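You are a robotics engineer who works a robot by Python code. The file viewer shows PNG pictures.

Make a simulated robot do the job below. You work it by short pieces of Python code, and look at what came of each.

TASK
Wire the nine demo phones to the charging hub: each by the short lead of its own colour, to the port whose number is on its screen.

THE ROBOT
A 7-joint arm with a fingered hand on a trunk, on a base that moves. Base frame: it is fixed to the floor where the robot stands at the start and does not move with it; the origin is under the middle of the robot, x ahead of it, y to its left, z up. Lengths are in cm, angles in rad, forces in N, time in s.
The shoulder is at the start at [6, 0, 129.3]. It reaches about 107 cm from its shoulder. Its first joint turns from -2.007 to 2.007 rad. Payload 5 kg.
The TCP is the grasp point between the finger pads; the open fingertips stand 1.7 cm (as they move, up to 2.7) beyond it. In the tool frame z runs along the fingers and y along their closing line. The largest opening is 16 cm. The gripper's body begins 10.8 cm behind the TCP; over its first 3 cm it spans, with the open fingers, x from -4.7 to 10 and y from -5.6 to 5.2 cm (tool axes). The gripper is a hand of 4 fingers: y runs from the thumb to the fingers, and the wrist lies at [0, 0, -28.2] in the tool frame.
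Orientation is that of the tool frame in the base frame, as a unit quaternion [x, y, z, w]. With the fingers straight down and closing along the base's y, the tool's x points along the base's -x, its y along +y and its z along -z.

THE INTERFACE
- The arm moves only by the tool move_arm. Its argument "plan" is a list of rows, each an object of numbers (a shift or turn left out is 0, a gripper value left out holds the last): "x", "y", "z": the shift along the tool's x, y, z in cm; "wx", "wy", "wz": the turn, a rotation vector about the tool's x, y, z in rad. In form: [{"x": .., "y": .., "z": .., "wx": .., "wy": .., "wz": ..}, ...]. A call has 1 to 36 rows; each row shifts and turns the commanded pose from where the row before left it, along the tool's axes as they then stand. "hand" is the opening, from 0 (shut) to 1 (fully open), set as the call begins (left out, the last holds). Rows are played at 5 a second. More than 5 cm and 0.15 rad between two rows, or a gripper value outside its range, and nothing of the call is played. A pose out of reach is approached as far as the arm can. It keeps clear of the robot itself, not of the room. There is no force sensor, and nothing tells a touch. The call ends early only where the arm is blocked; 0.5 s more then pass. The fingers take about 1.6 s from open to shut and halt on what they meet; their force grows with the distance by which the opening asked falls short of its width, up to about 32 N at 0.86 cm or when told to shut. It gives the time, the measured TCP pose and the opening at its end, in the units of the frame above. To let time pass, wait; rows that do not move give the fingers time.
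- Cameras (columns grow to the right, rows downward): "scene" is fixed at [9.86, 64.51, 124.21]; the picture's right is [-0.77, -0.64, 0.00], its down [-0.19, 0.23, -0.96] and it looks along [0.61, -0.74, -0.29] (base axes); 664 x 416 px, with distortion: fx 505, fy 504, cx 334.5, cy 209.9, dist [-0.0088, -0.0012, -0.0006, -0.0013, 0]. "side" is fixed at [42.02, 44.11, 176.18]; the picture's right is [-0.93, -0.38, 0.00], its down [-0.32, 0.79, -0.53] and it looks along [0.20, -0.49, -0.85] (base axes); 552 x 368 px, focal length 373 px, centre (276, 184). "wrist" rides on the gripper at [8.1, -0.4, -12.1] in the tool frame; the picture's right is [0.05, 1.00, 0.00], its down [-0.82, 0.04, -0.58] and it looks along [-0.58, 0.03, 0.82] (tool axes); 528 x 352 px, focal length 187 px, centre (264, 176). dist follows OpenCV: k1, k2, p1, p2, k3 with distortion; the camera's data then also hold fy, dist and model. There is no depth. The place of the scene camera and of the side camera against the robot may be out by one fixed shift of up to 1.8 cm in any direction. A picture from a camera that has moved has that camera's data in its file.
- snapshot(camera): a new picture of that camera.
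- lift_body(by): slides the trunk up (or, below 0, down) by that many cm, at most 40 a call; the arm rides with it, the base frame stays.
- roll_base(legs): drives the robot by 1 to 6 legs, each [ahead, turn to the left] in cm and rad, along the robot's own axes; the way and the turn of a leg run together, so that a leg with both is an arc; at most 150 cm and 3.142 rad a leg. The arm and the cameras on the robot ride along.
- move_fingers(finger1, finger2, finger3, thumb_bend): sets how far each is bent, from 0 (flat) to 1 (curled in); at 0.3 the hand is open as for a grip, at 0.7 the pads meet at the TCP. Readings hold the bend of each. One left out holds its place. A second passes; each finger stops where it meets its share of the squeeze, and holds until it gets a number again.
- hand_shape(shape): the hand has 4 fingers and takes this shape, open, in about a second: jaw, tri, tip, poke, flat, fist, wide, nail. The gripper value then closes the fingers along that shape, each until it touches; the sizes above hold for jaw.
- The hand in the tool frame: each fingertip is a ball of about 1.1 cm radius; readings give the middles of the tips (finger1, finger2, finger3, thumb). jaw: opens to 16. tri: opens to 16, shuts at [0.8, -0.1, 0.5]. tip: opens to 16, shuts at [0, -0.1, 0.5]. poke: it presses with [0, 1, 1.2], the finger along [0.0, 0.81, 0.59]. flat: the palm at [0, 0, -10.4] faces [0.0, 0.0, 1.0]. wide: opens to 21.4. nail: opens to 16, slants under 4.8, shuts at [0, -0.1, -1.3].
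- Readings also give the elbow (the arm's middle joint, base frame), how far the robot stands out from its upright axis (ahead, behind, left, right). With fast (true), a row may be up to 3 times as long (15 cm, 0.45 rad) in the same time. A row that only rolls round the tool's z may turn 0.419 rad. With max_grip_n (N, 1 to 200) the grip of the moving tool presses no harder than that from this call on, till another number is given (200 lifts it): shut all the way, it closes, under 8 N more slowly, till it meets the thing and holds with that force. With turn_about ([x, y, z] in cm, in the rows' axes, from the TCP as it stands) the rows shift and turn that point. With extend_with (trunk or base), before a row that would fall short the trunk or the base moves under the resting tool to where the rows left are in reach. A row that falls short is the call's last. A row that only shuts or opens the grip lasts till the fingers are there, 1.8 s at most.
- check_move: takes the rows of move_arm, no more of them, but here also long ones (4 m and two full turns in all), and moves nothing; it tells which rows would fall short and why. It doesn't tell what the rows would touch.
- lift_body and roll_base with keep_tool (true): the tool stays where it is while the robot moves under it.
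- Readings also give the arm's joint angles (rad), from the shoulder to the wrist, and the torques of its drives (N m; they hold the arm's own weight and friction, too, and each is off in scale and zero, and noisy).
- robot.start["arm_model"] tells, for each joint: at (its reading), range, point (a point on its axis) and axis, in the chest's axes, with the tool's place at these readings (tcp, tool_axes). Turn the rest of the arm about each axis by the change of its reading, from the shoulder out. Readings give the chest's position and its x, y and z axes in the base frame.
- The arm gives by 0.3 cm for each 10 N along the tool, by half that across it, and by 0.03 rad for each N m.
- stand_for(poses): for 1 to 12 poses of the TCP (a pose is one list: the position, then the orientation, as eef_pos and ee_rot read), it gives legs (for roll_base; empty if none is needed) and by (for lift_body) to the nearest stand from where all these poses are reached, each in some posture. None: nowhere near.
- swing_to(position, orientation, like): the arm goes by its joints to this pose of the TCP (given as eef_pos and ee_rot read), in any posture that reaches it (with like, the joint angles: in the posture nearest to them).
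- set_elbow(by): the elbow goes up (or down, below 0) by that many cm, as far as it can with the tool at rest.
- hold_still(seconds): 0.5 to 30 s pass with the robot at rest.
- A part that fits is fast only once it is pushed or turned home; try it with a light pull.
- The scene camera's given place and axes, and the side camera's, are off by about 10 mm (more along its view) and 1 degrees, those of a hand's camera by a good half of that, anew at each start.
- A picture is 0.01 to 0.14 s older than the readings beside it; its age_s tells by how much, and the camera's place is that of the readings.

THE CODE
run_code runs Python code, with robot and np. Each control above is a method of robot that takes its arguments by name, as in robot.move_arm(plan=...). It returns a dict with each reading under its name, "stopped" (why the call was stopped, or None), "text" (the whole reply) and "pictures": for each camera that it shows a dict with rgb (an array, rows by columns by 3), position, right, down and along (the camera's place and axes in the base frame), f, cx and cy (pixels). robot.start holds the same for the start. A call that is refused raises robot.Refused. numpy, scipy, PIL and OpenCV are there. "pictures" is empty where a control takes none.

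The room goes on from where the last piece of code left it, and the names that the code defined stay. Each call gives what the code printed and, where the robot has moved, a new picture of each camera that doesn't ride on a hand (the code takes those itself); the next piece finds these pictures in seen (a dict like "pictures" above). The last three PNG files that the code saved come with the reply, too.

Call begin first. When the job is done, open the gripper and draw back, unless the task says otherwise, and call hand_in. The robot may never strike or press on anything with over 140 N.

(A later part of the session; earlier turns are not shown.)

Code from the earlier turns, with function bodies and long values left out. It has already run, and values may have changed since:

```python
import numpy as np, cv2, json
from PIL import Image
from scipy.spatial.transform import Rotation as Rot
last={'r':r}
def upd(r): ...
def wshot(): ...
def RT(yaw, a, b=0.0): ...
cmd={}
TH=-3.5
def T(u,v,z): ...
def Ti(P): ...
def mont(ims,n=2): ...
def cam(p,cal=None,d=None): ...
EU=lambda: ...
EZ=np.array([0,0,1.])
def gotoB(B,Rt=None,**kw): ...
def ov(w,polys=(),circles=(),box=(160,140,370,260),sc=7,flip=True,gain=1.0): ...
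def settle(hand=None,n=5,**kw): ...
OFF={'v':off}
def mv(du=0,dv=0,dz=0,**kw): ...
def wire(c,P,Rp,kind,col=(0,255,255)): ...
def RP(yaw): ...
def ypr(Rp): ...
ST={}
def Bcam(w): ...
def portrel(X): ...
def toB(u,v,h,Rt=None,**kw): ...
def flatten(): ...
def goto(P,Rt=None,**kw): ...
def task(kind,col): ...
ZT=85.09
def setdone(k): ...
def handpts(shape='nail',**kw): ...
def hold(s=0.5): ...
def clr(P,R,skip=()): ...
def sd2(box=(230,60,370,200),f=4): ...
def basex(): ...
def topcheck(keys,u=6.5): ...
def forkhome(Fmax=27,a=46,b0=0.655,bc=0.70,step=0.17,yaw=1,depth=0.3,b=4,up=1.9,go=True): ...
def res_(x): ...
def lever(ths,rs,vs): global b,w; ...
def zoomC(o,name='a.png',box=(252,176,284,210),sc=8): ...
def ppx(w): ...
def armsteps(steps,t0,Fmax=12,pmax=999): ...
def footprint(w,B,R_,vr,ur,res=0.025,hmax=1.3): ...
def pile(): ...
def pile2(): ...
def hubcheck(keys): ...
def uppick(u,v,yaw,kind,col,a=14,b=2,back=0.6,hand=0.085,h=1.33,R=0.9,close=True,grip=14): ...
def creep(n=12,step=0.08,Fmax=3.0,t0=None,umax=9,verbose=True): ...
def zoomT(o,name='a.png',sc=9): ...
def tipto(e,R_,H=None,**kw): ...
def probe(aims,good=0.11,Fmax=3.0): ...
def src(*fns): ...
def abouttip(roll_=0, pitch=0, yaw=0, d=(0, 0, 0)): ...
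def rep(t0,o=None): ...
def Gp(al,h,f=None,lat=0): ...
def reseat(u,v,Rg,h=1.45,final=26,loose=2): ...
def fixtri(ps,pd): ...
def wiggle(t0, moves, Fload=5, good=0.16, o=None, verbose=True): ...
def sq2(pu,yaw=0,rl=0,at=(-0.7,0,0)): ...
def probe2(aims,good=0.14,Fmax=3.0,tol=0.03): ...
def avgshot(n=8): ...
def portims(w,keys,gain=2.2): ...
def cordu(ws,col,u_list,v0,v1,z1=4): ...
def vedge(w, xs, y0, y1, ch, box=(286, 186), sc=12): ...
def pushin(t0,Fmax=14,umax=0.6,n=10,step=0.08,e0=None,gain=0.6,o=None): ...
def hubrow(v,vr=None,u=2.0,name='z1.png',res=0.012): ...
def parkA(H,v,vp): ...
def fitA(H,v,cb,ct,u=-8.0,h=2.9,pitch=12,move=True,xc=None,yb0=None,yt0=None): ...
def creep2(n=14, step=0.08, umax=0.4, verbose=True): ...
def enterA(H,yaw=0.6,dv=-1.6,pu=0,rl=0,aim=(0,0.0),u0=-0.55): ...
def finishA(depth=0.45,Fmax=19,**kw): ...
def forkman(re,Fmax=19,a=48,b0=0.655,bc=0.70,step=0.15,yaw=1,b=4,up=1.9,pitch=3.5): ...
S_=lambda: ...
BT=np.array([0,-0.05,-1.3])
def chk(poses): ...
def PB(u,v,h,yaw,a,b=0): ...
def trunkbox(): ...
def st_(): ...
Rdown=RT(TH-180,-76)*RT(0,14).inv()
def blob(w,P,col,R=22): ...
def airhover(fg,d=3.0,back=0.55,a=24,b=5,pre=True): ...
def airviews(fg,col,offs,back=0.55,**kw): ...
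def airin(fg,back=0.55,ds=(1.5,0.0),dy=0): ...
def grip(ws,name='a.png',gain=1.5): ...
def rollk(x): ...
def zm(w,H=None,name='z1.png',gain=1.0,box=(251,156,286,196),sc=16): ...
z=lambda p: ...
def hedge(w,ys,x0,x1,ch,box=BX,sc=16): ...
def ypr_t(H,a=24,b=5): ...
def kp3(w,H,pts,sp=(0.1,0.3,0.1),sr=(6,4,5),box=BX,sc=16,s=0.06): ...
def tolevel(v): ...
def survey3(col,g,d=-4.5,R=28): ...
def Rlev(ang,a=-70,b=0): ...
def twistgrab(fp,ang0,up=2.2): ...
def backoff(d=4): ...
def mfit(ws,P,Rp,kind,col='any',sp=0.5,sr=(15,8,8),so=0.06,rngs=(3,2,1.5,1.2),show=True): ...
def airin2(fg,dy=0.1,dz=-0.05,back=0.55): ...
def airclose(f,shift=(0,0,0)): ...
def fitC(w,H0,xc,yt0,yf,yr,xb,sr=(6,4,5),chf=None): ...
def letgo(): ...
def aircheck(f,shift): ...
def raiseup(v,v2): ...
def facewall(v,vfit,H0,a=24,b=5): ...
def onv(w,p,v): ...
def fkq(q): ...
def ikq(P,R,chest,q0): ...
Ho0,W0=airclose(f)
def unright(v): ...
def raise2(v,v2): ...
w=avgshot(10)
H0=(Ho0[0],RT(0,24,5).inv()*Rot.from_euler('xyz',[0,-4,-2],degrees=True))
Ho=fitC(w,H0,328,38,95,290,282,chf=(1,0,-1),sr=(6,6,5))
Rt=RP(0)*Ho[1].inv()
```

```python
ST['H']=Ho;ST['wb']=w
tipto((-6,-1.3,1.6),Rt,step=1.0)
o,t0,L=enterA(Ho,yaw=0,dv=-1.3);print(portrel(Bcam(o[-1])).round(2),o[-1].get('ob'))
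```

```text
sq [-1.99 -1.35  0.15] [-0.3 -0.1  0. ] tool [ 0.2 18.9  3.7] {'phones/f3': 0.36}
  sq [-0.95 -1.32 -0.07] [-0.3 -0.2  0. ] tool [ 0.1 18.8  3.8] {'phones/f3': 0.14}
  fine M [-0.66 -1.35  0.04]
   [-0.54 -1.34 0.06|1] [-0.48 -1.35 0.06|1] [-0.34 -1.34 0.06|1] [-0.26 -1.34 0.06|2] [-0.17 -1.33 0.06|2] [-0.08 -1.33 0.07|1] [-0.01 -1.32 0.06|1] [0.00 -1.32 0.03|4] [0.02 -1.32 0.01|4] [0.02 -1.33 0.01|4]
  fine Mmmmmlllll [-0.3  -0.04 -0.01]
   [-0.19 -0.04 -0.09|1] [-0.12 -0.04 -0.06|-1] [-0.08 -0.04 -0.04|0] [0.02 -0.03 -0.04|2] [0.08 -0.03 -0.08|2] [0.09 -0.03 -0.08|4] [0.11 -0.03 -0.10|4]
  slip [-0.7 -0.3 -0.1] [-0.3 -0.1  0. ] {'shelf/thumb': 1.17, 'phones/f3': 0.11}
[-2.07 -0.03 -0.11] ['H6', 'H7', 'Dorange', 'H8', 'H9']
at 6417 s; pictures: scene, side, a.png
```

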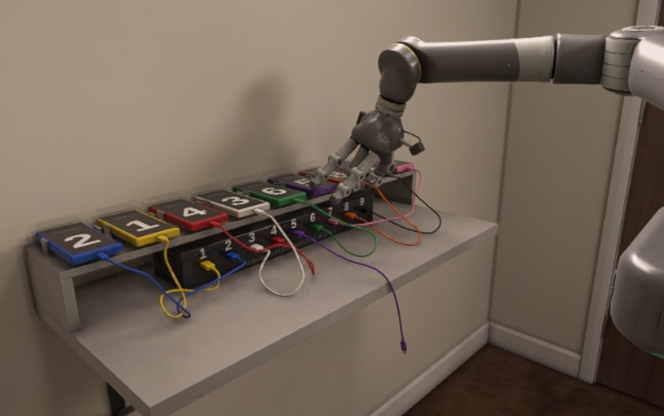

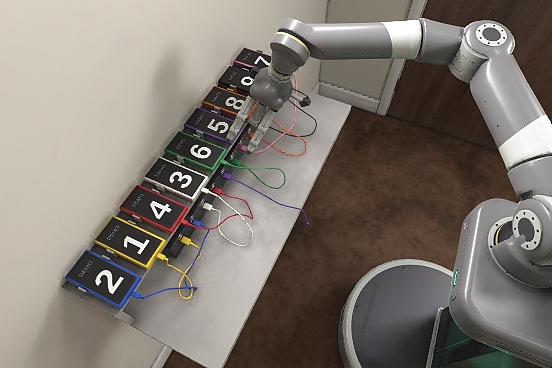

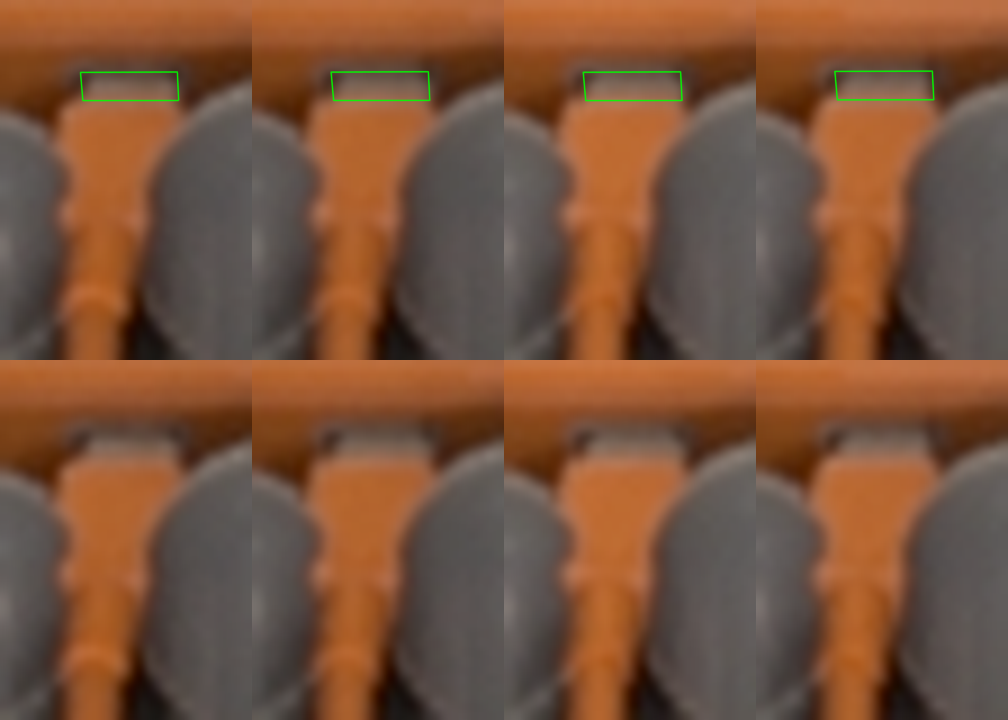

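```python
o,e,F=pushin(t0,Fmax=12.5,umax=0.82,n=14,e0=np.array([0,-0.02,-0.03]));zoomT(o[-4:]);print(portrel(Bcam(o[-1])).round(2))
```

```text
0.10 -0.04 -0.10 | F 2.6 0.7 0.0 | slip -0.8 -0.3 -0.0
  0.12 -0.03 -0.02 | F 5.9 -0.1 -0.4 | slip -1.0 -0.3 0.0
  0.14 -0.00 0.00 | F 8.7 0.0 -1.9 | slip -1.6 -0.4 -0.1
  0.16 0.00 -0.02 | F 9.2 0.7 -2.0 | slip -1.7 -0.3 -0.2
  0.16 0.00 -0.04 | F 9.0 -0.0 -0.7 | slip -1.3 -0.5 -0.2
  0.28 -0.00 -0.05 | F 8.1 0.2 0.5 | slip -1.5 -1.0 -0.2
  0.34 -0.03 -0.04 | F 9.2 -0.3 0.5 | slip -1.8 -1.0 -0.1
  0.34 -0.03 0.01 | F 11.5 0.5 -0.5 | slip -1.9 -0.4 -0.2
  0.37 -0.01 -0.03 | F 12.6 -0.3 0.4 | slip -1.9 -0.9 -0.2
[-1.81 -0.   -0.03]
at 6421 s; pictures: scene, side, a.png
```

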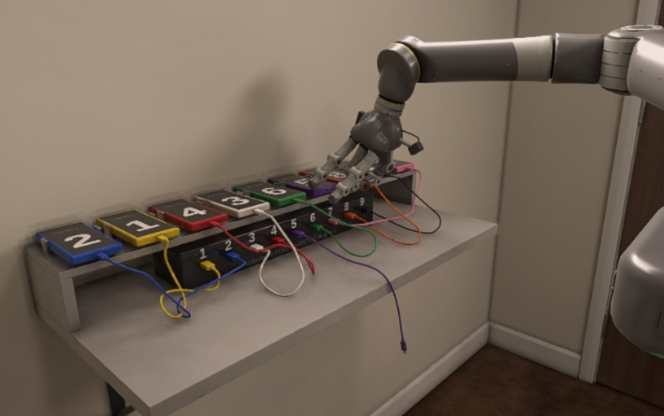

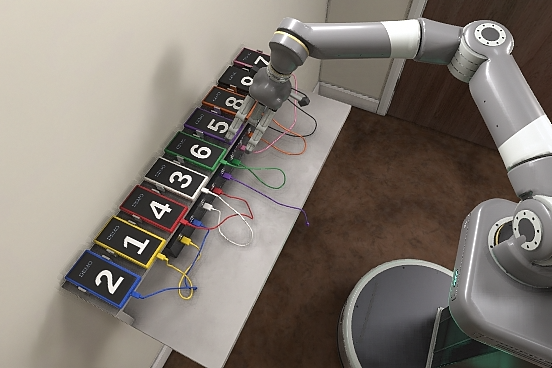

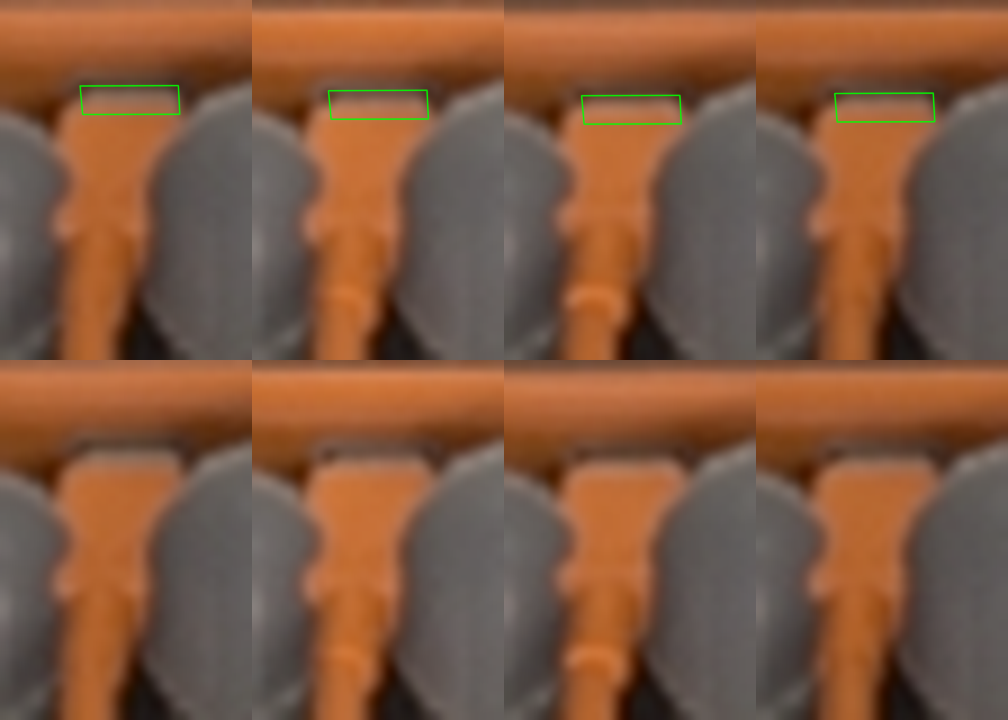

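```python
o,e,F=pushin(t0,Fmax=16,umax=0.86,n=9,e0=np.array([0,-0.01,-0.04]));zoomT(o[-4:]);print(portrel(Bcam(o[-1])).round(2));print(last['r']['fingertips'])
```

```text
0.41 -0.03 -0.03 | F 13.3 0.3 1.0 | slip -1.9 -1.0 -0.2
  0.66 -0.02 -0.10 | F 10.2 0.1 -0.1 | slip -2.2 -1.5 -0.2
  0.73 -0.02 -0.07 | F 10.3 -0.4 1.2 | slip -2.0 -1.3 -0.2
  0.77 -0.03 -0.06 | F 10.8 0.5 1.4 | slip -1.9 -1.1 -0.3
  0.79 -0.01 -0.04 | F 12.8 0.1 0.4 | slip -1.9 -0.9 -0.3
  0.82 -0.02 -0.04 | F 12.2 0.3 0.1 | slip -2.0 -1.5 -0.2
  0.83 -0.02 -0.04 | F 13.5 0.6 1.8 | slip -2.1 -1.5 -0.3
  0.91 -0.02 -0.04 | F 13.0 0.2 2.0 | slip -2.8 -1.9 -0.9
[-1.27 -0.02 -0.05]
[[3.07, 12.5, -1.5], [-0.01, 1.1, -1.29], [-3.03, 12.61, -1.6], [-0.02, -1.41, -1.47]]
at 6425 s; pictures: scene, side, a.png
```

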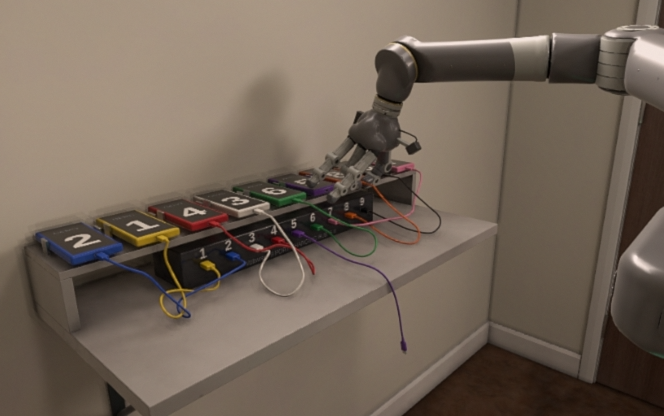

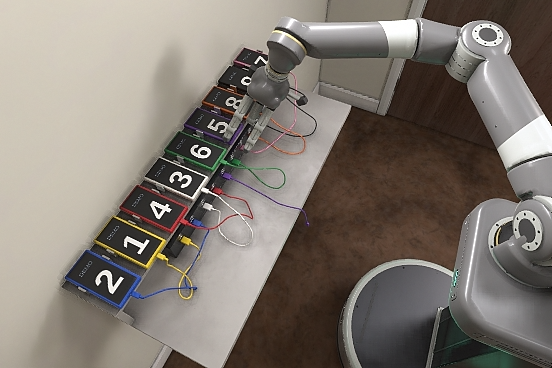

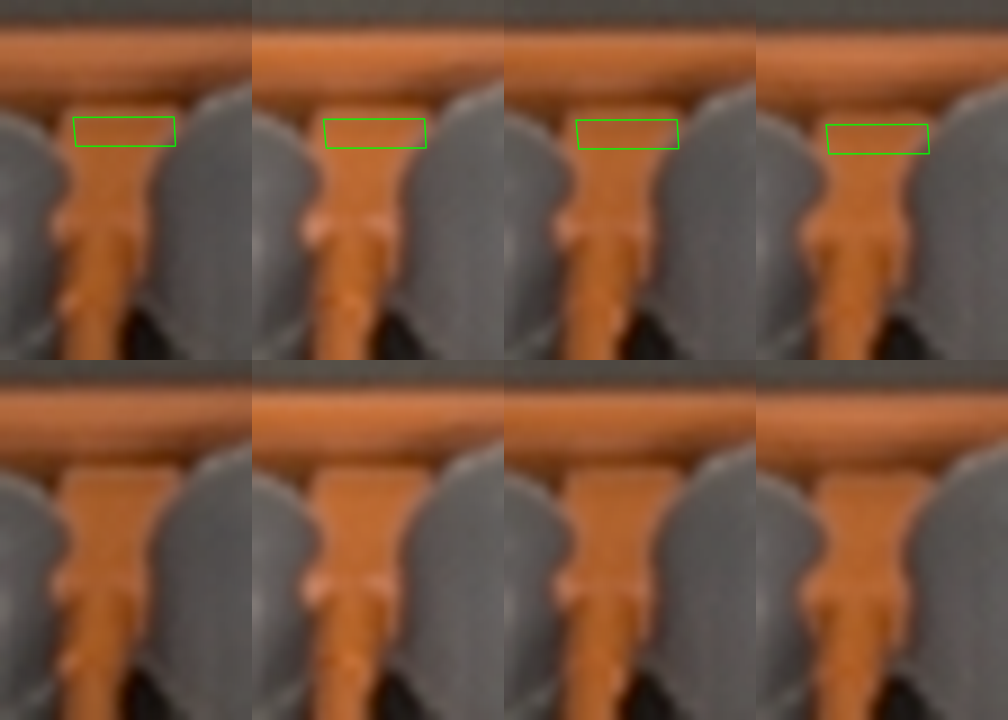

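```python
letgo();topcheck(['Porange','Pgreen'])
```

```text
[ 5.7 -0.3  1.5]
  idle [3.01, 12.66, -1.72] [-3.02, 12.61, -1.61]
Porange ['Dblack']
Pgreen ['Dpurple']
at 6445 s; pictures: scene, side, a.png, z1.png
```

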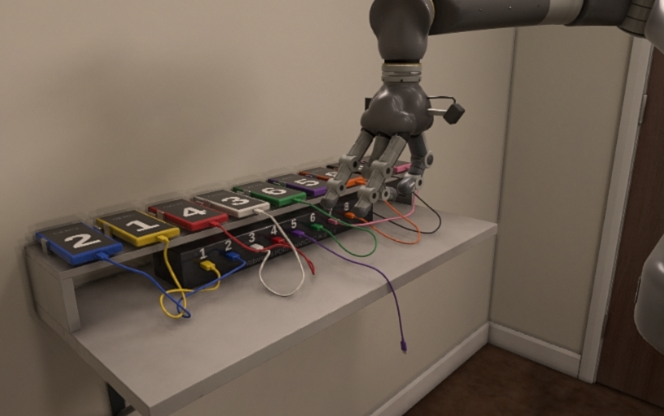

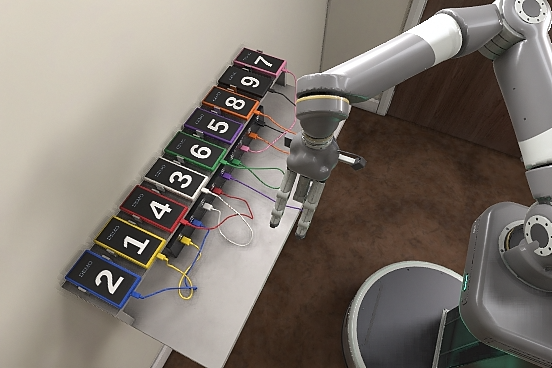

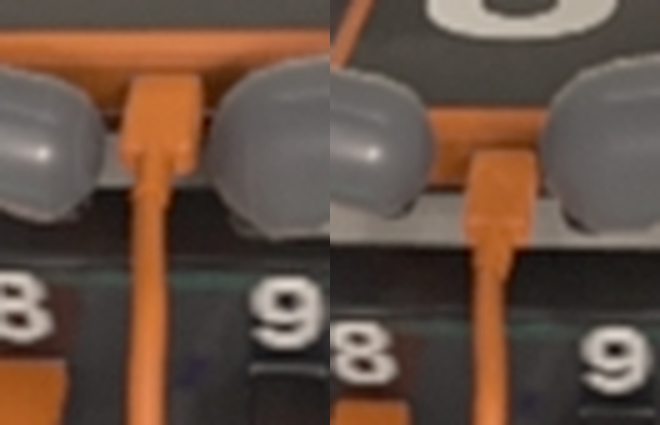

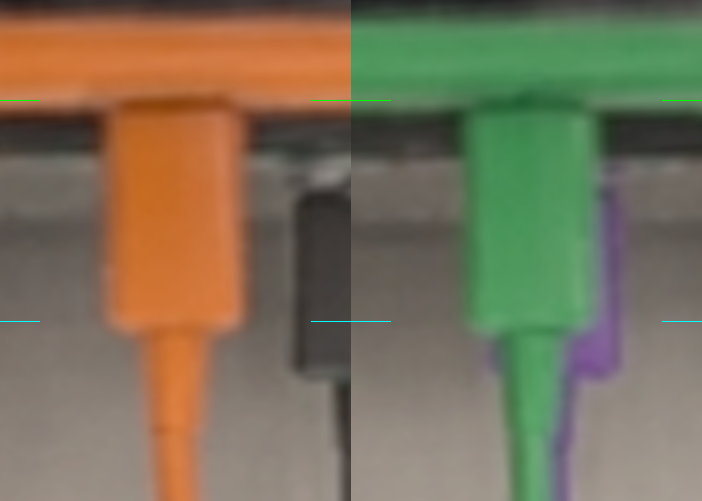

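```python
setdone('Porange');tolevel(-10);task('C','purple')
ws,q=survey3('purple',np.array([-23.2,-6.6,-13.8]))
fs=[mfit(ws,T(q[0]-0.1,q[1],ZT+q[2]-0.35),Rdown*Rot.from_euler('x',tw,degrees=True),'C',sr=(25,10,10),rngs=(3,3,2.5,2,1.5,1.2)) for tw in(-30,-70)]
fo=fs[1]
```

```text
[-32.9  -9.8  73. ] [0.094, 1.372, -0.082, 2.089, 0.539, -1.918, 2.246] [26.34, -4.1, 120.14] 116.01
  idle [2.98, 12.74, -1.7] [-2.88, 12.59, -1.46]
  blob [-23.06  -6.66 -13.13]
  mfit [-23.13  -6.66 -13.57] twist,pitch,yaw [-87.9  -4.5   7.4] n [35, 36, 41, 60] off 0.06 dil [-0.2 -0.2 -0.2 -0.2] cost 0.059
  mfit [-23.13  -6.66 -13.58] twist,pitch,yaw [-88.1  -4.6   7.4] n [34, 36, 40, 59] off 0.06 dil [-0.2 -0.2 -0.2 -0.2] cost 0.044
at 6475 s; pictures: scene, side, z1.png
```

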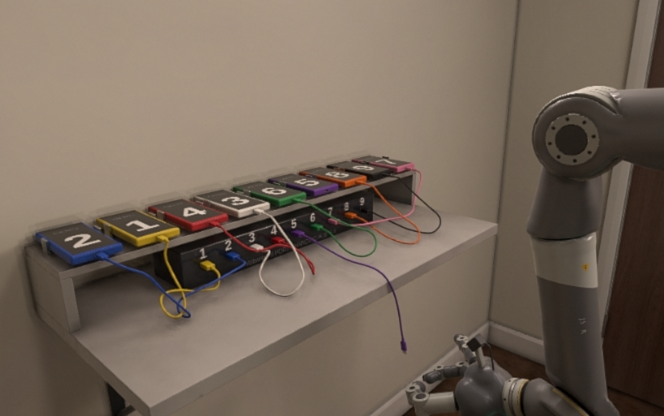

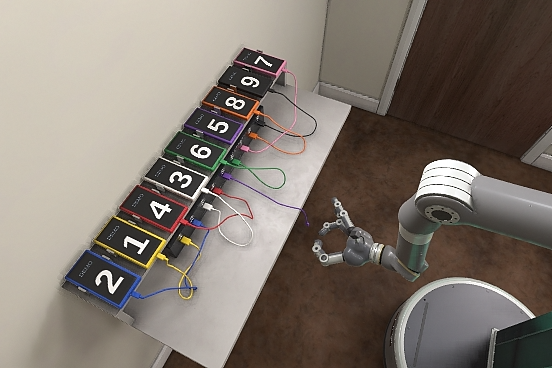

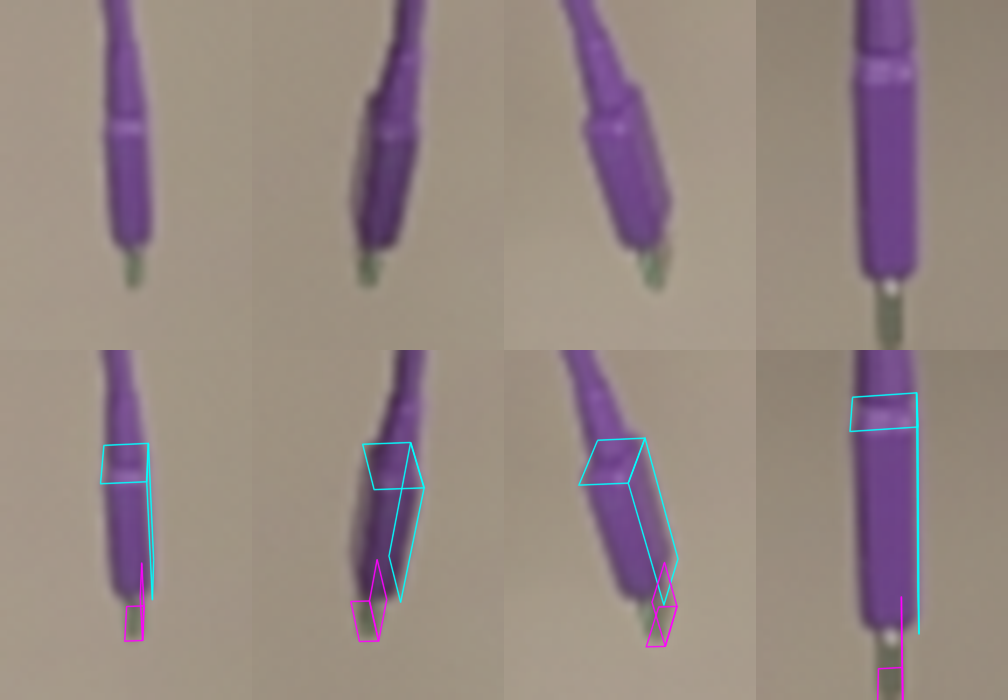

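```python
toB(-30,-7,-12,step=2);X=twistgrab(fo,-25);o=[]
for a_,du,dz in[(0,-1.5,0.7),(25,-2.0,0.9),(50,-2.0,0.9)]:
    gotoB(X+du*EU()+dz*EZ-OFF['v'],Rlev(a_),step=1,rstep=0.09,pad=1);o.append(wshot())
gotoB(X-0.4*EU()+0.1*EZ-OFF['v'],step=0.6,pad=1);hold(1)
settle(0.10,max_grip_n=32);flatten();o.append(wshot());hold(1)
Image.fromarray(mont([ov(x,box=(235,135,296,215),sc=5,gain=1.4,flip=False) for x in o],4)).save('z2.png')
backoff(4.5);mv(-3,0,0);toB(-31,-6.6,-13,Rlev(0,-72),step=1.5,rstep=0.12);hold(1)
ws,q=survey3('purple',np.array([-23.2,-6.6,-13.8]))
fo=mfit(ws,T(q[0]-0.1,q[1],ZT+q[2]-0.35),Rdown*Rot.from_euler('x',-65,degrees=True),'C',sr=(25,10,10),rngs=(3,3,2.5,2,1.5,1.2))
```

```text
idle [2.9, 11.05, -0.27] [-2.99, 11.22, -0.43]
[[2.9, 11.05, -0.27], [-0.01, 0.63, -1.06], [-2.99, 11.22, -0.43], [-0.03, -1.29, -1.21]]
  idle [2.98, 12.66, -1.65] [-3.0, 12.61, -1.67]
  blob [-22.92  -6.44 -13.56]
  mfit [-22.97  -6.43 -14.04] twist,pitch,yaw [-87.4  -4.9   5.7] n [33, 35, 40, 56] off 0.06 dil [-0.2 -0.  -0.1 -0.1] cost 0.040
at 6519 s; pictures: scene, side, a.png, z2.png, z1.png
```

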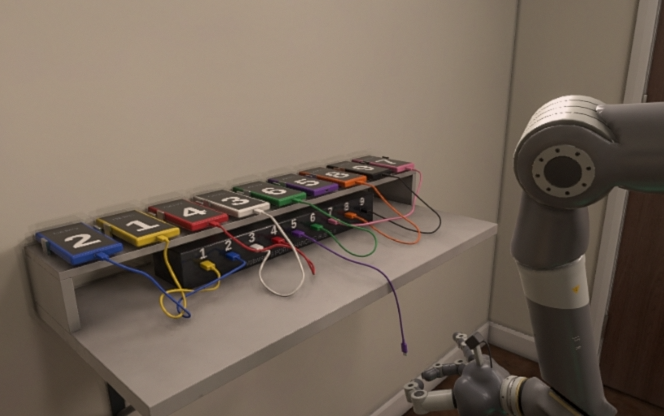

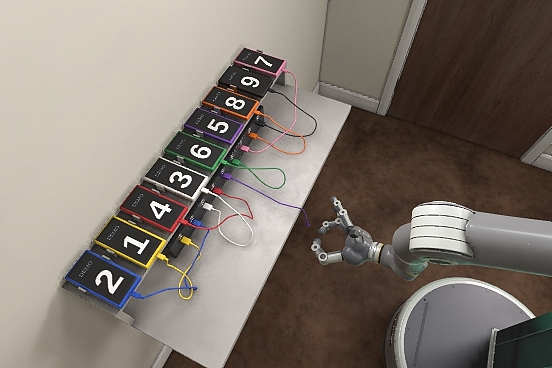

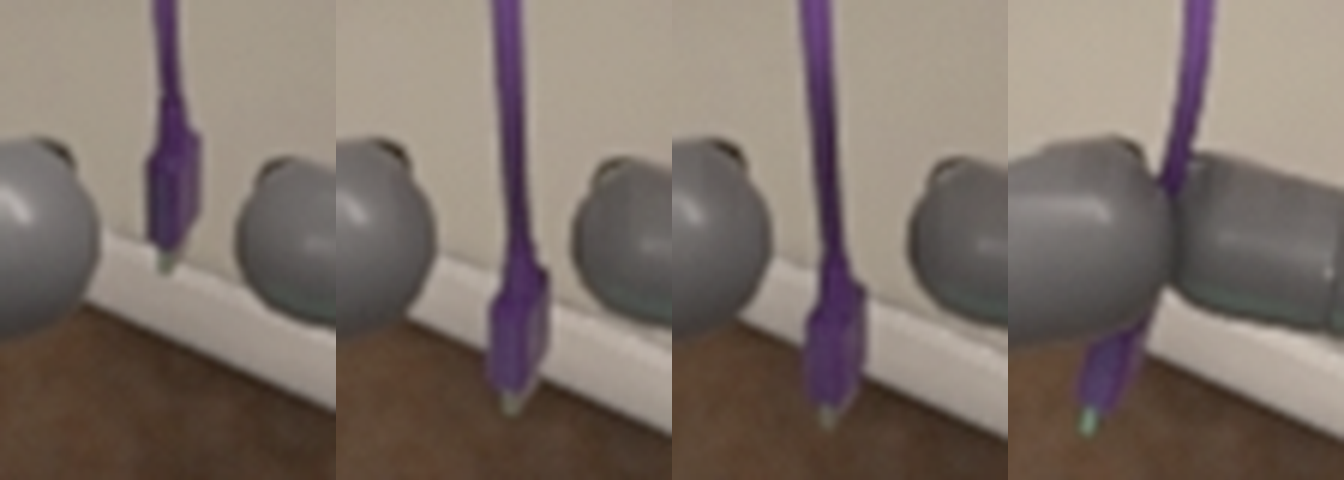

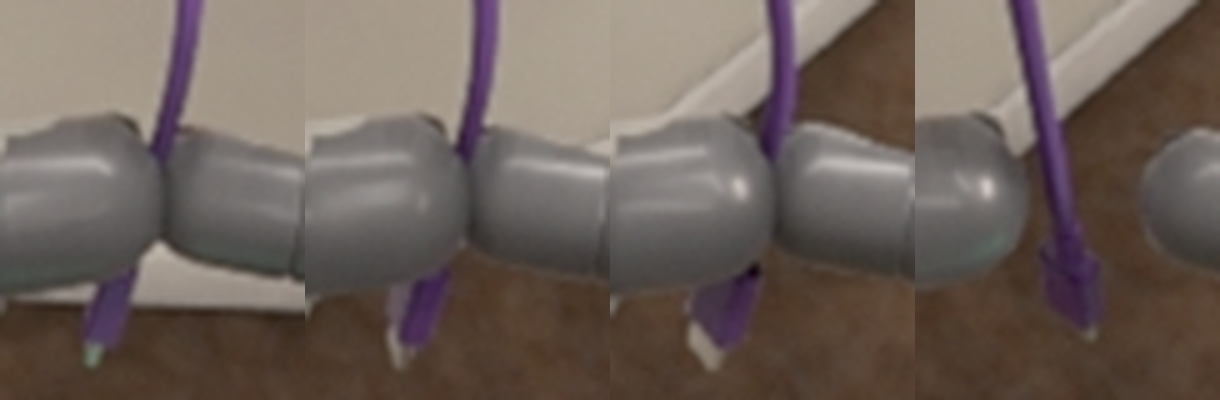

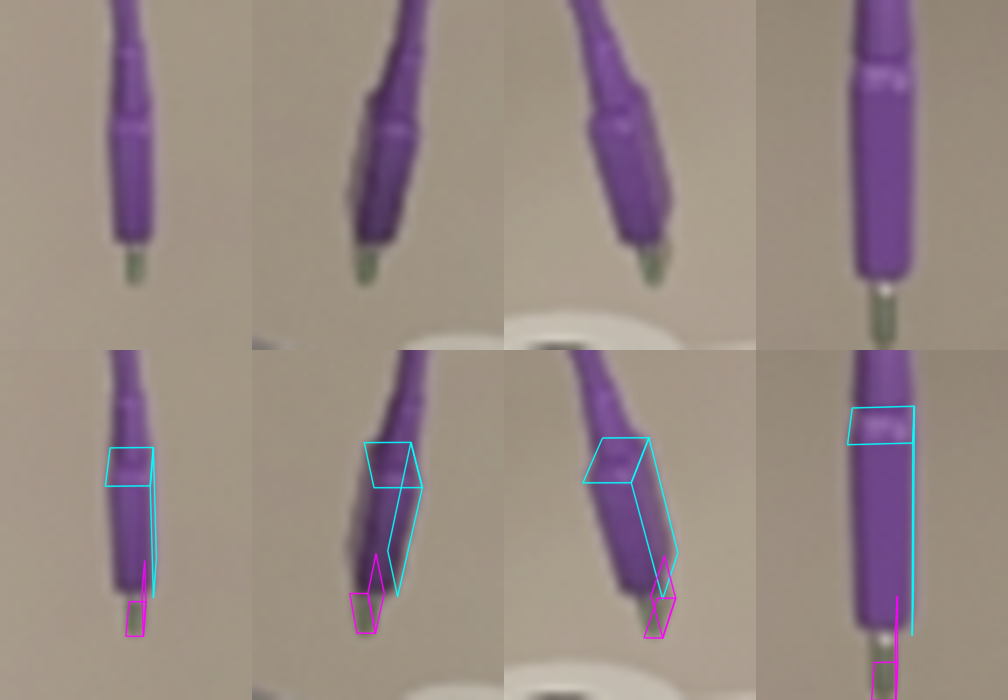

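```python
fv=(fo[0],fo[1]*Rot.from_euler('x',90,degrees=True));w=airhover(fv,back=0.2,a=20);P,Rp=fv;o=[]
for d in(1.5,-0.05):
    Bt=P+Rp.apply([-0.2,0.05,d]);gotoB(Bt-OFF['v'],step=0.5,pad=1);hold();w=wshot();OFF['v']=OFF['v']+0.8*(Bcam(w)-Bt)
gotoB(Bt-OFF['v'],step=0.5,pad=1);hold();o.append(wshot());print(Rp.inv().apply(Bcam(o[-1])-P).round(2))
settle(0.0,max_grip_n=5,n=10);r=settle(0.0,max_grip_n=10);flatten();o.append(wshot());print(last['r']['fingertips'])
Image.fromarray(mont([ov(x,wire(cam(x),*fo,'C'),box=(240,135,296,205),sc=7,gain=1.4,flip=False) for x in o],2)).save('a.png')
```

```text
B in plug frame [-0.23 -0.07  2.98] [-0.302, 1.347, -0.237, 1.92, 0.749, -1.384, 2.128]
[-0.27  0.19  0.02]
  idle [2.91, 12.3, -1.33] [-3.05, 12.42, -1.43]
[[2.91, 12.3, -1.33], [-0.03, 0.98, -1.21], [-3.05, 12.42, -1.43], [0.03, -1.42, -1.4]]
at 6536 s; pictures: scene, side, a.png
```

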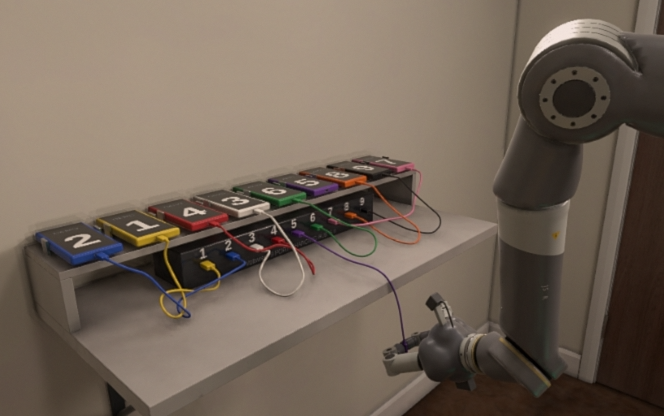

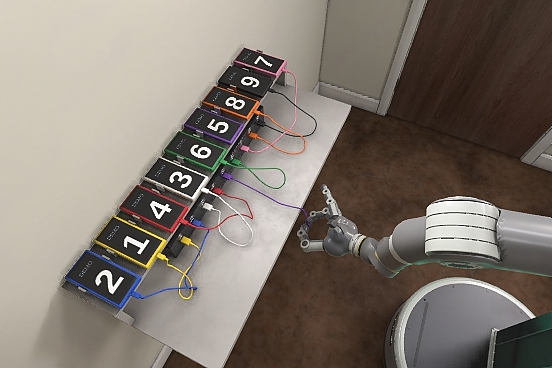

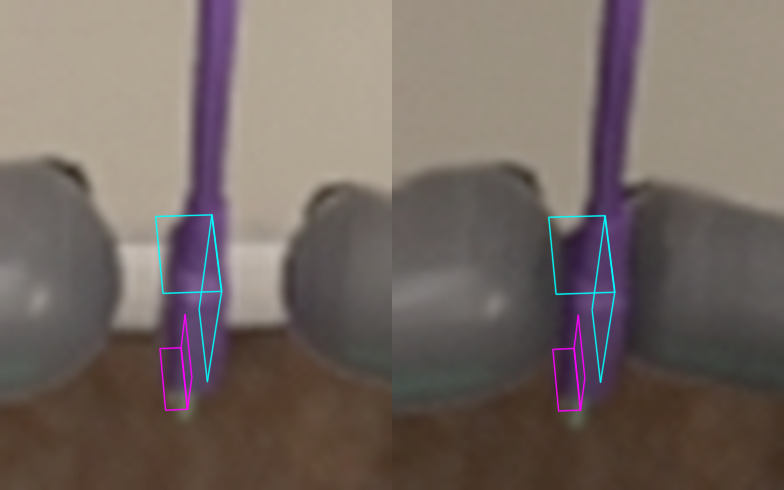

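```python
X=cmd['P']+cmd['R'].apply(BT);R0_=cmd['R'];o=[]
for a_,du,dz in[(20,-1.8,0.7),(42,-2.5,1.0),(62,-2.5,1.0)]:
    gotoB(X+du*EU()+dz*EZ,Rot.from_euler('z',-a_,degrees=True)*R0_,step=1,rstep=0.09,pad=1);o.append(wshot())
st_();gotoB(X-1.0*EU()+0.3*EZ,step=0.6,pad=1);hold(1)
settle(0.12,max_grip_n=32);flatten();o.append(wshot());mv(0.6,0,0,check=False);hold(1);o.append(wshot())
Image.fromarray(mont([ov(x,box=(235,135,296,215),sc=5,gain=1.4,flip=False) for x in o],5)).save('z2.png')
backoff(4.5);mv(-3,0,0);toB(-31,-6.6,-13,Rlev(0,-72),step=1.5,rstep=0.12);hold(1)
ws,q=survey3('purple',np.array([-23.2,-6.6,-13.8]))
fo=mfit(ws,T(q[0]-0.1,q[1],ZT+q[2]-0.35),Rdown*Rot.from_euler('x',-65,degrees=True),'C',sr=(25,10,10),rngs=(3,3,2.5,2,1.5,1.2));st_()
```

```text
[-25.3  -6.7  72.2] [-0.347, 1.452, -0.033, 1.229, 2.274, -1.428, 1.363] [24.5, 12.73, 116.77] 115.89
  idle [3.0, 12.36, -1.38] [-3.0, 12.39, -1.35]
  blob [-23.41  -6.06 -13.6 ]
  mfit [-23.52  -6.09 -14.07] twist,pitch,yaw [-87.1  -6.4   6.7] n [35, 36, 40, 58] off 0.03 dil [-0.2 -0.4 -0.  -0.2] cost 0.049
   [-27.6  -7.   66.3] [-0.426, 1.611, -0.422, 1.834, 0.785, -1.644, 2.583] [23.65, 13.82, 109.89] 115.02
at 6561 s; pictures: scene, side, z2.png, z1.png
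```

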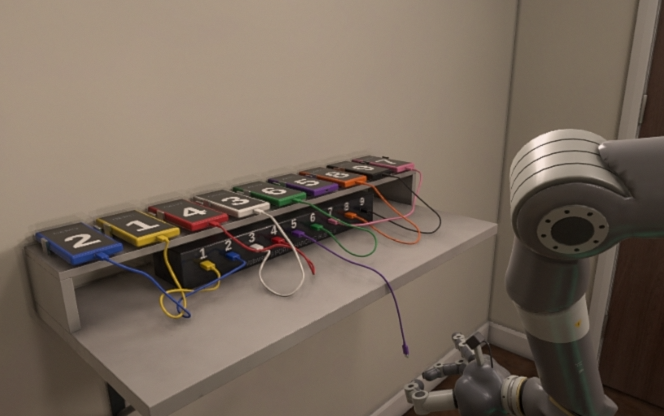

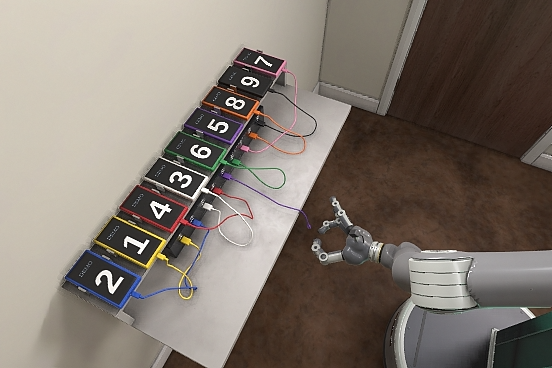

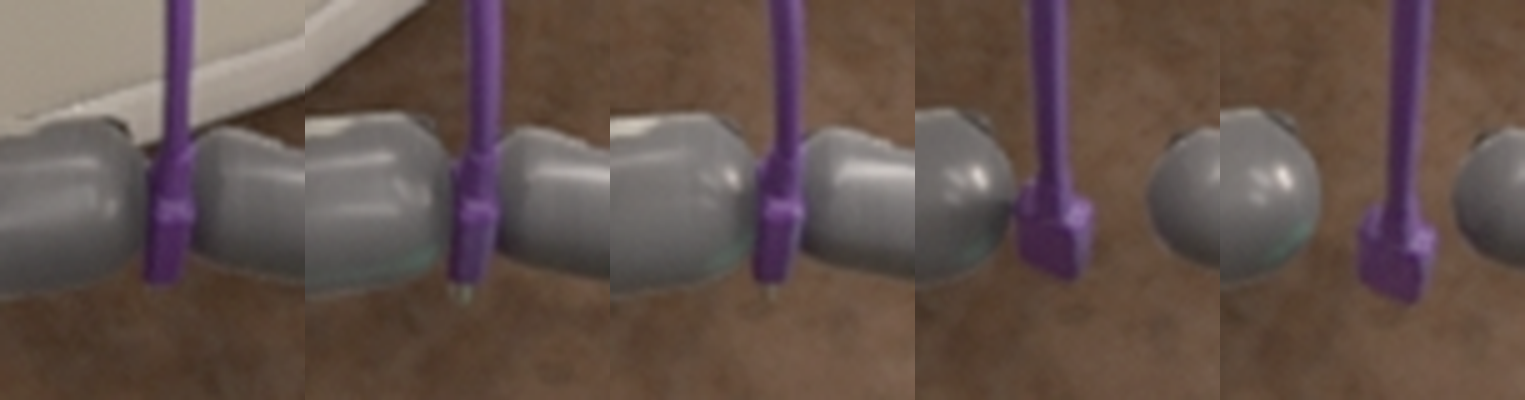

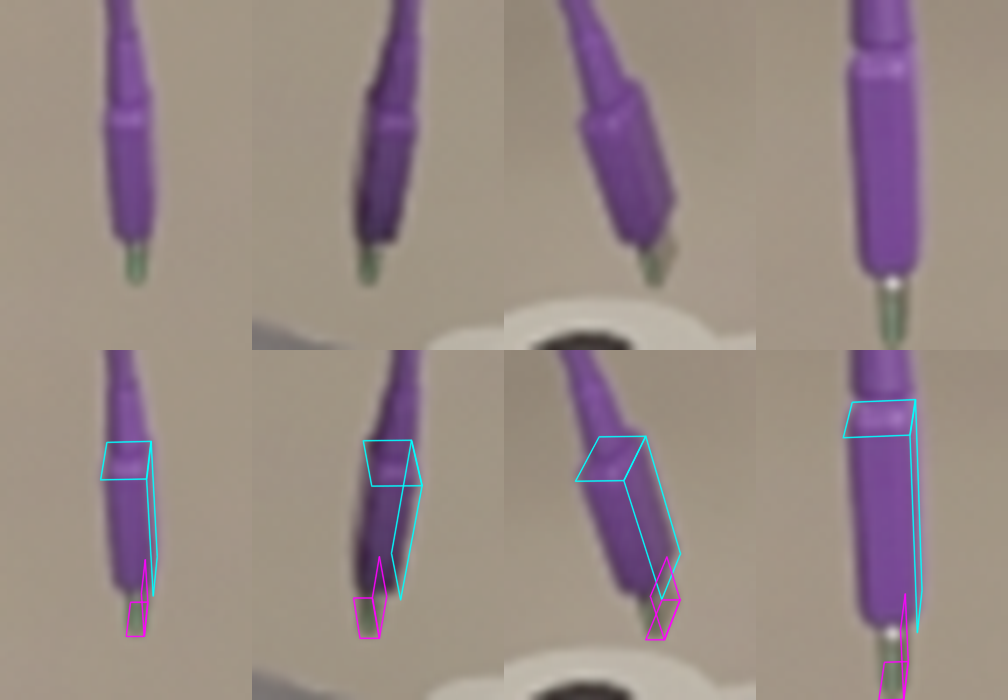

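```python
print([(l[0],np.round(l[1],1),l[2]) for l in handpts() if l[0] in('cam','wrist','palm')])
P,Rp=fo
def vframe(tw,pit,yw): return Rdown*Rot.from_euler('xyz',[tw,pit,yw],degrees=True)
for tw,pit in[(-87,-6.4),(-87,0),(-82,-3),(-82,0),(-78,-3),(-78,0)]:
    Rv=vframe(tw,pit,6.7);Rg=Rv*RT(0,24,5);Pg_=P+Rp.apply([-0.55,0,0])-Rg.apply(BT)
    q,err,pts=ikq(Pg_,Rg,np.array([-4,0,116]),np.array([0.3,1.5,-0.5,1.3,-0.9,-2.1,2.6]))
    print(tw,pit,'mismatch',(Rv.inv()*Rp).as_euler('xyz',degrees=True).round(1),clr(Pg_,Rg),q.round(2),'wrist',(Ti(pts[5])-[0,0,ZT]).round(1),(Ti(pts[6])-[0,0,ZT]).round(1),pts[3].round(0))
```

```text
[('palm', array([ -2.2,  -3. , -13. ]), np.float64(2.7)), ('palm', array([ -2. ,  -2.7, -14. ]), np.float64(2.7)), ('palm', array([ -1.8,  -2.4, -15. ]), np.float64(2.7)), ('palm', array([ -1.5,  -2.1, -16. ]), np.float64(2.7)), ('palm', array([ -1.3,  -1.8, -17. ]), np.float64(2.7)), ('palm', array([ -2.2,   3. , -13. ]), np.float64(2.7)), ('palm', array([ -2. ,   2.7, -14. ]), np.float64(2.7)), ('palm', array([ -1.8,   2.4, -15. ]), np.float64(2.7)), ('palm', array([ -1.5,   2.1, -16. ]), np.float64(2.7)), ('palm', array([ -1.3,   1.8, -17. ]), np.float64(2.7)), ('palm', array([  2.5,  -3. , -13. ]), np.float64(2.7)), ('palm', array([  2.2,  -2.7, -14. ]), np.float64(2.7)), ('palm', array([  2. ,  -2.4, -15. ]), np.float64(2.7)), ('palm', array([  1.8,  -2.1, -16. ]), np.float64(2.7)), ('palm', array([  1.5,  -1.8, -17. ]), np.float64(2.7)), ('palm', array([  2.5,   3. , -13. ]), np.float64(2.7)), ('palm', array([  2.2,   2.7, -14. ]), np.float64(2.7)), ('palm', array([  2. ,   2.4, -15. ]), np.float64(2.7)), ('palm', array([  1.8,   2.1, -16. ]), np.float64(2.7)), ('palm', array([  1.5,   1.8, -17. ]), np.float64(2.7)), ('cam', array([  8.4,  -2.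 , -12.8]), np.float64(1.9)), ('cam', array([  8.4,  -1.2, -12.8]), np.float64(1.9)), ('cam', array([  8.4,  -0.4, -12.8]), np.float64(1.9)), ('cam', array([  8.4,   0.4, -12.8]), np.float64(1.9)), ('cam', array([  8.4,   1.2, -12.8]), np.float64(1.9)), ('wrist', array([  0.,   0., -17.]), np.float64(4.0)), ('wrist', array([  0. ,   0. , -18.2]), np.float64(4.125)), ('wrist', array([  0. ,   0. , -19.5]), np.float64(4.25)), ('wrist', array([  0. ,   0. , -20.8]), np.float64(4.375)), ('wrist', array([  0.,   0., -22.]), np.float64(4.5)), ('wrist', array([  0.,   0., -22.]), np.float64(4.5)), ('wrist', array([  0. ,   0. , -23.5]), np.float64(5.0)), ('wrist', array([  0.,   0., -25.]), np.float64(5.5)), ('wrist', array([  0. ,   0. , -26.5]), np.float64(6.0)), ('wrist', array([  0.,   0., -28.]), np.float64(6.5))]
-87 -6.4 mismatch [-0.1 -0.   0. ] {'table/wrist': -2.31} [ 0.07  1.46 -0.59  1.51 -0.91 -1.96  2.53] wrist [-25.6 -28.9   0.5] [-25.  -22.9  -3.2] [ 41.  -5. 117.]
-87 0 mismatch [-0.  -0.4 -6.4] {'table/wrist': -1.1} [ 0.07  1.46 -0.59  1.54 -0.86 -1.97  2.4 ] wrist [-26.8 -28.9   0.2] [-25.9 -23.   -3.4] [ 41.  -5. 117.]
-82 -3 mismatch [-5.  -0.5 -3.4] {'table/cam': -0.11} [ 0.06  1.44 -0.58  1.6  -0.83 -1.93  2.42] wrist [-28.4 -28.5   0.4] [-27.1 -22.6  -3.2] [ 41.  -5. 118.]
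-82 0 mismatch [-5.  -0.9 -6.3] {'table/cam': 0.54} [ 0.06  1.44 -0.58  1.61 -0.8  -1.94  2.37] wrist [-28.9 -28.5   0.1] [-27.5 -22.7  -3.4] [ 41.  -5. 118.]
-78 -3 mismatch [-9.  -0.7 -3.3] {'table/cam': 0.39} [ 0.06  1.43 -0.58  1.66 -0.78 -1.91  2.4 ] wrist [-30.  -28.1   0.4] [-28.3 -22.3  -3.2] [ 41.  -4. 118.]
-78 0 mismatch [-9.  -1.4 -6.2] {'table/cam': 1.04} [ 0.06  1.43 -0.57  1.66 -0.75 -1.92  2.34] wrist [-30.6 -28.1   0.1] [-28.7 -22.3  -3.5] [ 41.  -5. 118.]
at 6561 s; pictures: none, as the robot has not moved
```

```python
toB(-32,-10,-14,step=1.5);r=upd(robot.set_elbow(by=8));st_()
toB(-32,-12,-14.5,Rlev(-42),step=1.5,rstep=0.1);st_();rollk(13);st_()
Rv=vframe(-78,-3,6.7);Rg=Rv*RT(0,24,5)
r=chk([(P+Rv.apply([-0.55,0,6])-3*EU()-Rg.apply(BT),Rg),(P+Rv.apply([-0.55,0,0])-Rg.apply(BT),Rg)])
```

```text
[-31.9 -10.   71. ] [-0.047, 1.445, -0.19, 2.011, 0.616, -1.894, 2.379] [26.51, 0.91, 117.19] 116.28
   [-31.9 -12.2  70.7] [0.056, 1.583, -0.576, 1.679, -0.077, -2.119, 2.63] [26.04, -4.62, 112.97] 116.78
  rollk None -5.45
   [-31.9 -12.3  70.6] [0.176, 1.592, -0.527, 1.932, -0.065, -2.37, 2.489] [38.01, -9.38, 112.8] 116.86
every row is in reach
fingertips at the last pose, as now bent (base frame): [[64.7, -7.8, 74.0], [54.5, -5.2, 71.4], [63.5, -10.5, 68.8], [50.4, -3.9, 71.6]]
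at 6570 s; pictures: scene, side
```

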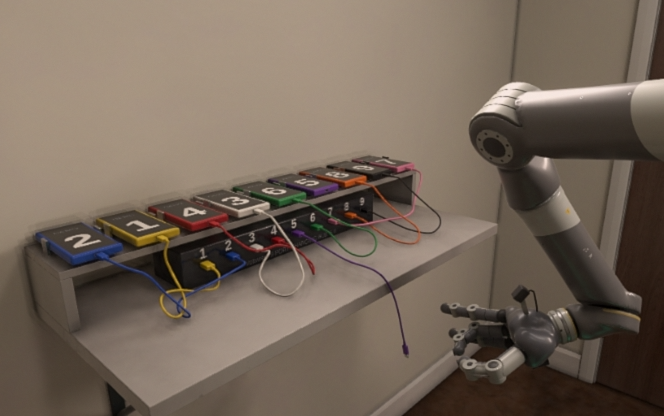

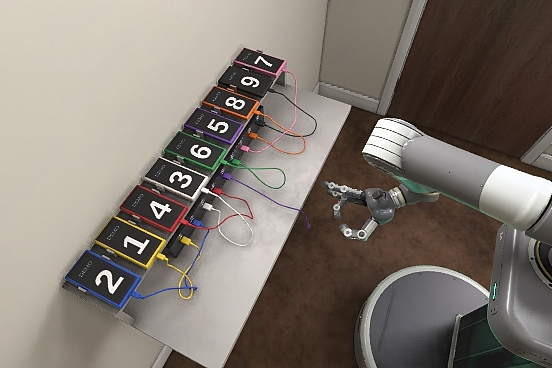

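```python
gotoB(P+Rv.apply([-0.55,0,6])-3*EU(),Rg,step=1.2,rstep=0.08,pad=1);st_()
ws,q=airviews((P,Rv),'purple',[(0,-5.5,4.5),(5,-2,4.5),(0,-2.5,6.5),(-0.55,-0.8,3)])
fg=mfit(ws,fo[0],fo[1],'C',sp=0.4,sr=(10,6,6),rngs=(4,3,2.5,2,1.5,1.2));st_();Image.fromarray(sd2((280,130,430,280),5)).save('z2.png')
```

```text
[-27.7 -11.9  72.2] [-0.005, 1.583, -0.808, 1.637, -0.442, -2.299, 2.609] [39.5, -3.11, 113.33] 116.53
  blob [-23.53  -5.68 -13.97]
  mfit [-23.84  -6.21 -13.79] twist,pitch,yaw [-89.9  -9.5   9.8] n [42, 69, 41, 40] off 0.06 dil [-0.   0.3  0.5  0.3] cost 0.098
   [-25.   -8.8  72.1] [-0.065, 1.536, -0.792, 1.646, -0.456, -2.236, 2.627] [39.43, -0.88, 113.81] 114.97
at 6579 s; pictures: scene, side, z1.png, z2.png
```

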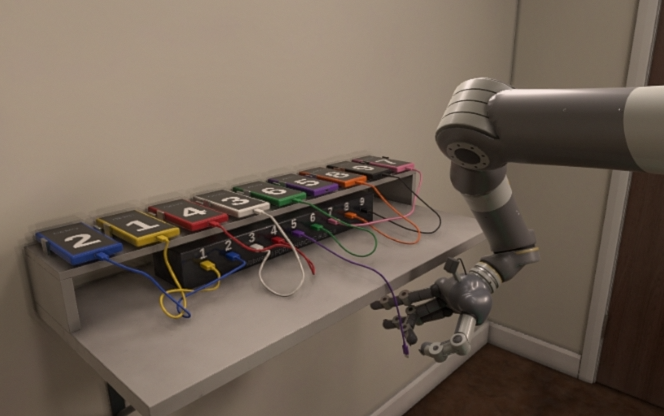

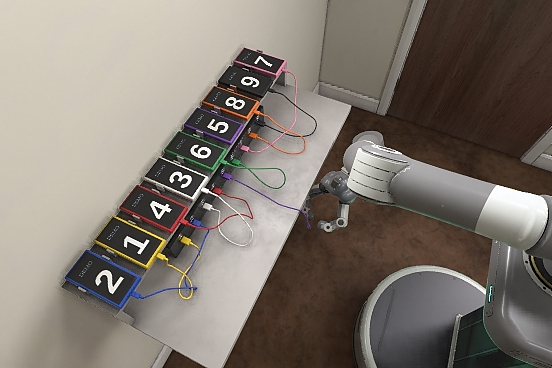

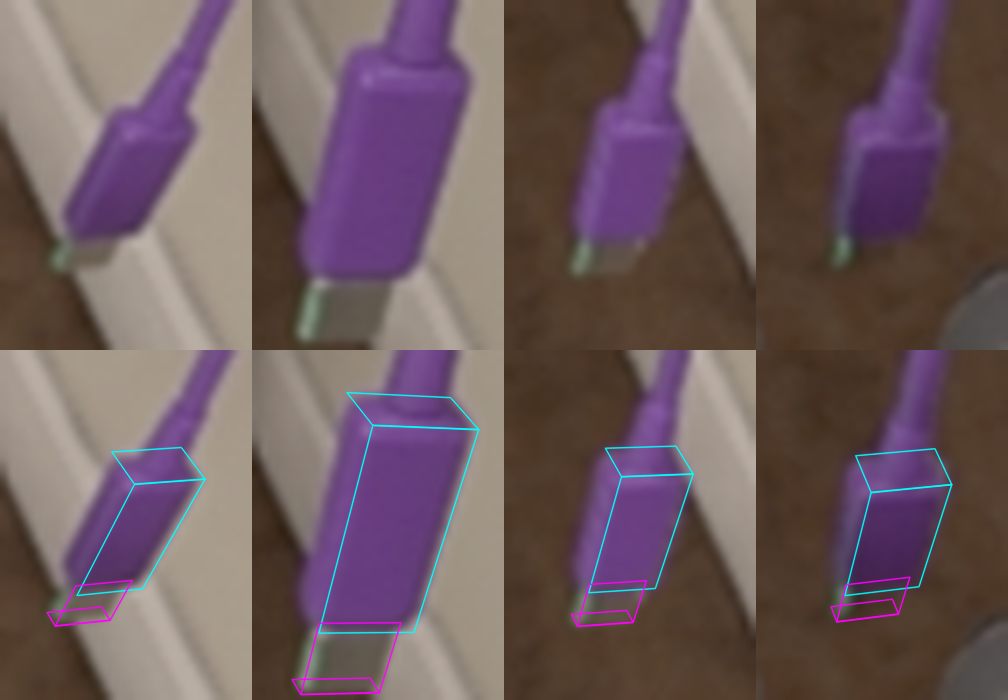

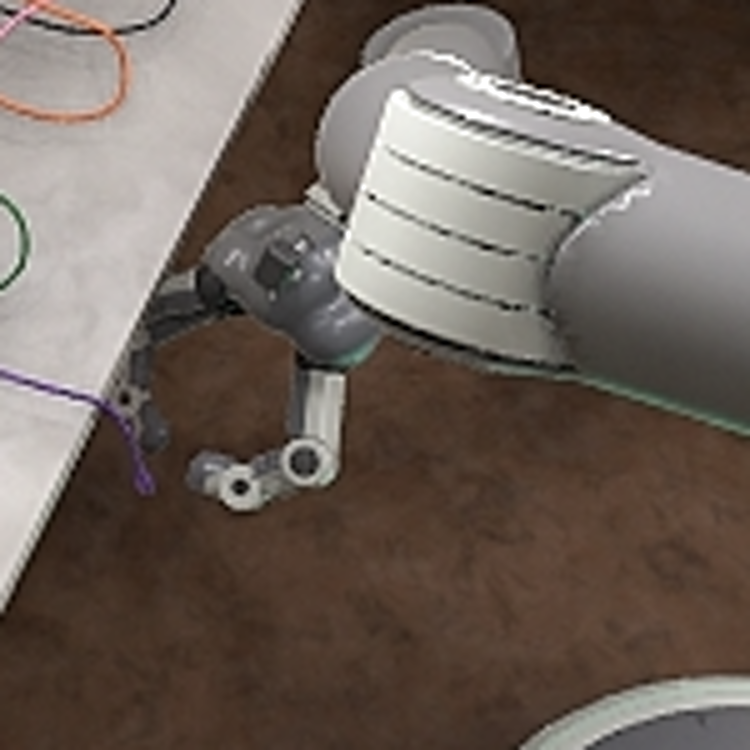

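```python
P=fg[0];Rv=vframe(-82.5,-4,8.5);Rg=Rv*RT(0,24,5);print(clr(P+Rv.apply([-0.55,0,0])-Rg.apply(BT),Rg))
f=airin2((P,Rv),dy=0.08,dz=-0.02,back=0.56);st_()
```

```text
{'table/cam': -0.04}
  B in plug frame [-0.37 -0.06  3.05] [-0.065, 1.543, -0.826, 1.569, -0.518, -2.234, 2.669]
  B [-0.7   0.2   1.49]
  B [-0.53  0.13 -0.1 ]
  refit [-0.   -0.03 -0.1  -0.56 -1.2  -4.97] 39 B [-0.53  0.11  0.01]
   [-23.6  -6.3  71.9] [-0.117, 1.531, -0.805, 1.595, -0.515, -2.189, 2.653] [39.69, 1.36, 113.86] 114.97
at 6586 s; pictures: scene, side, a.png
```

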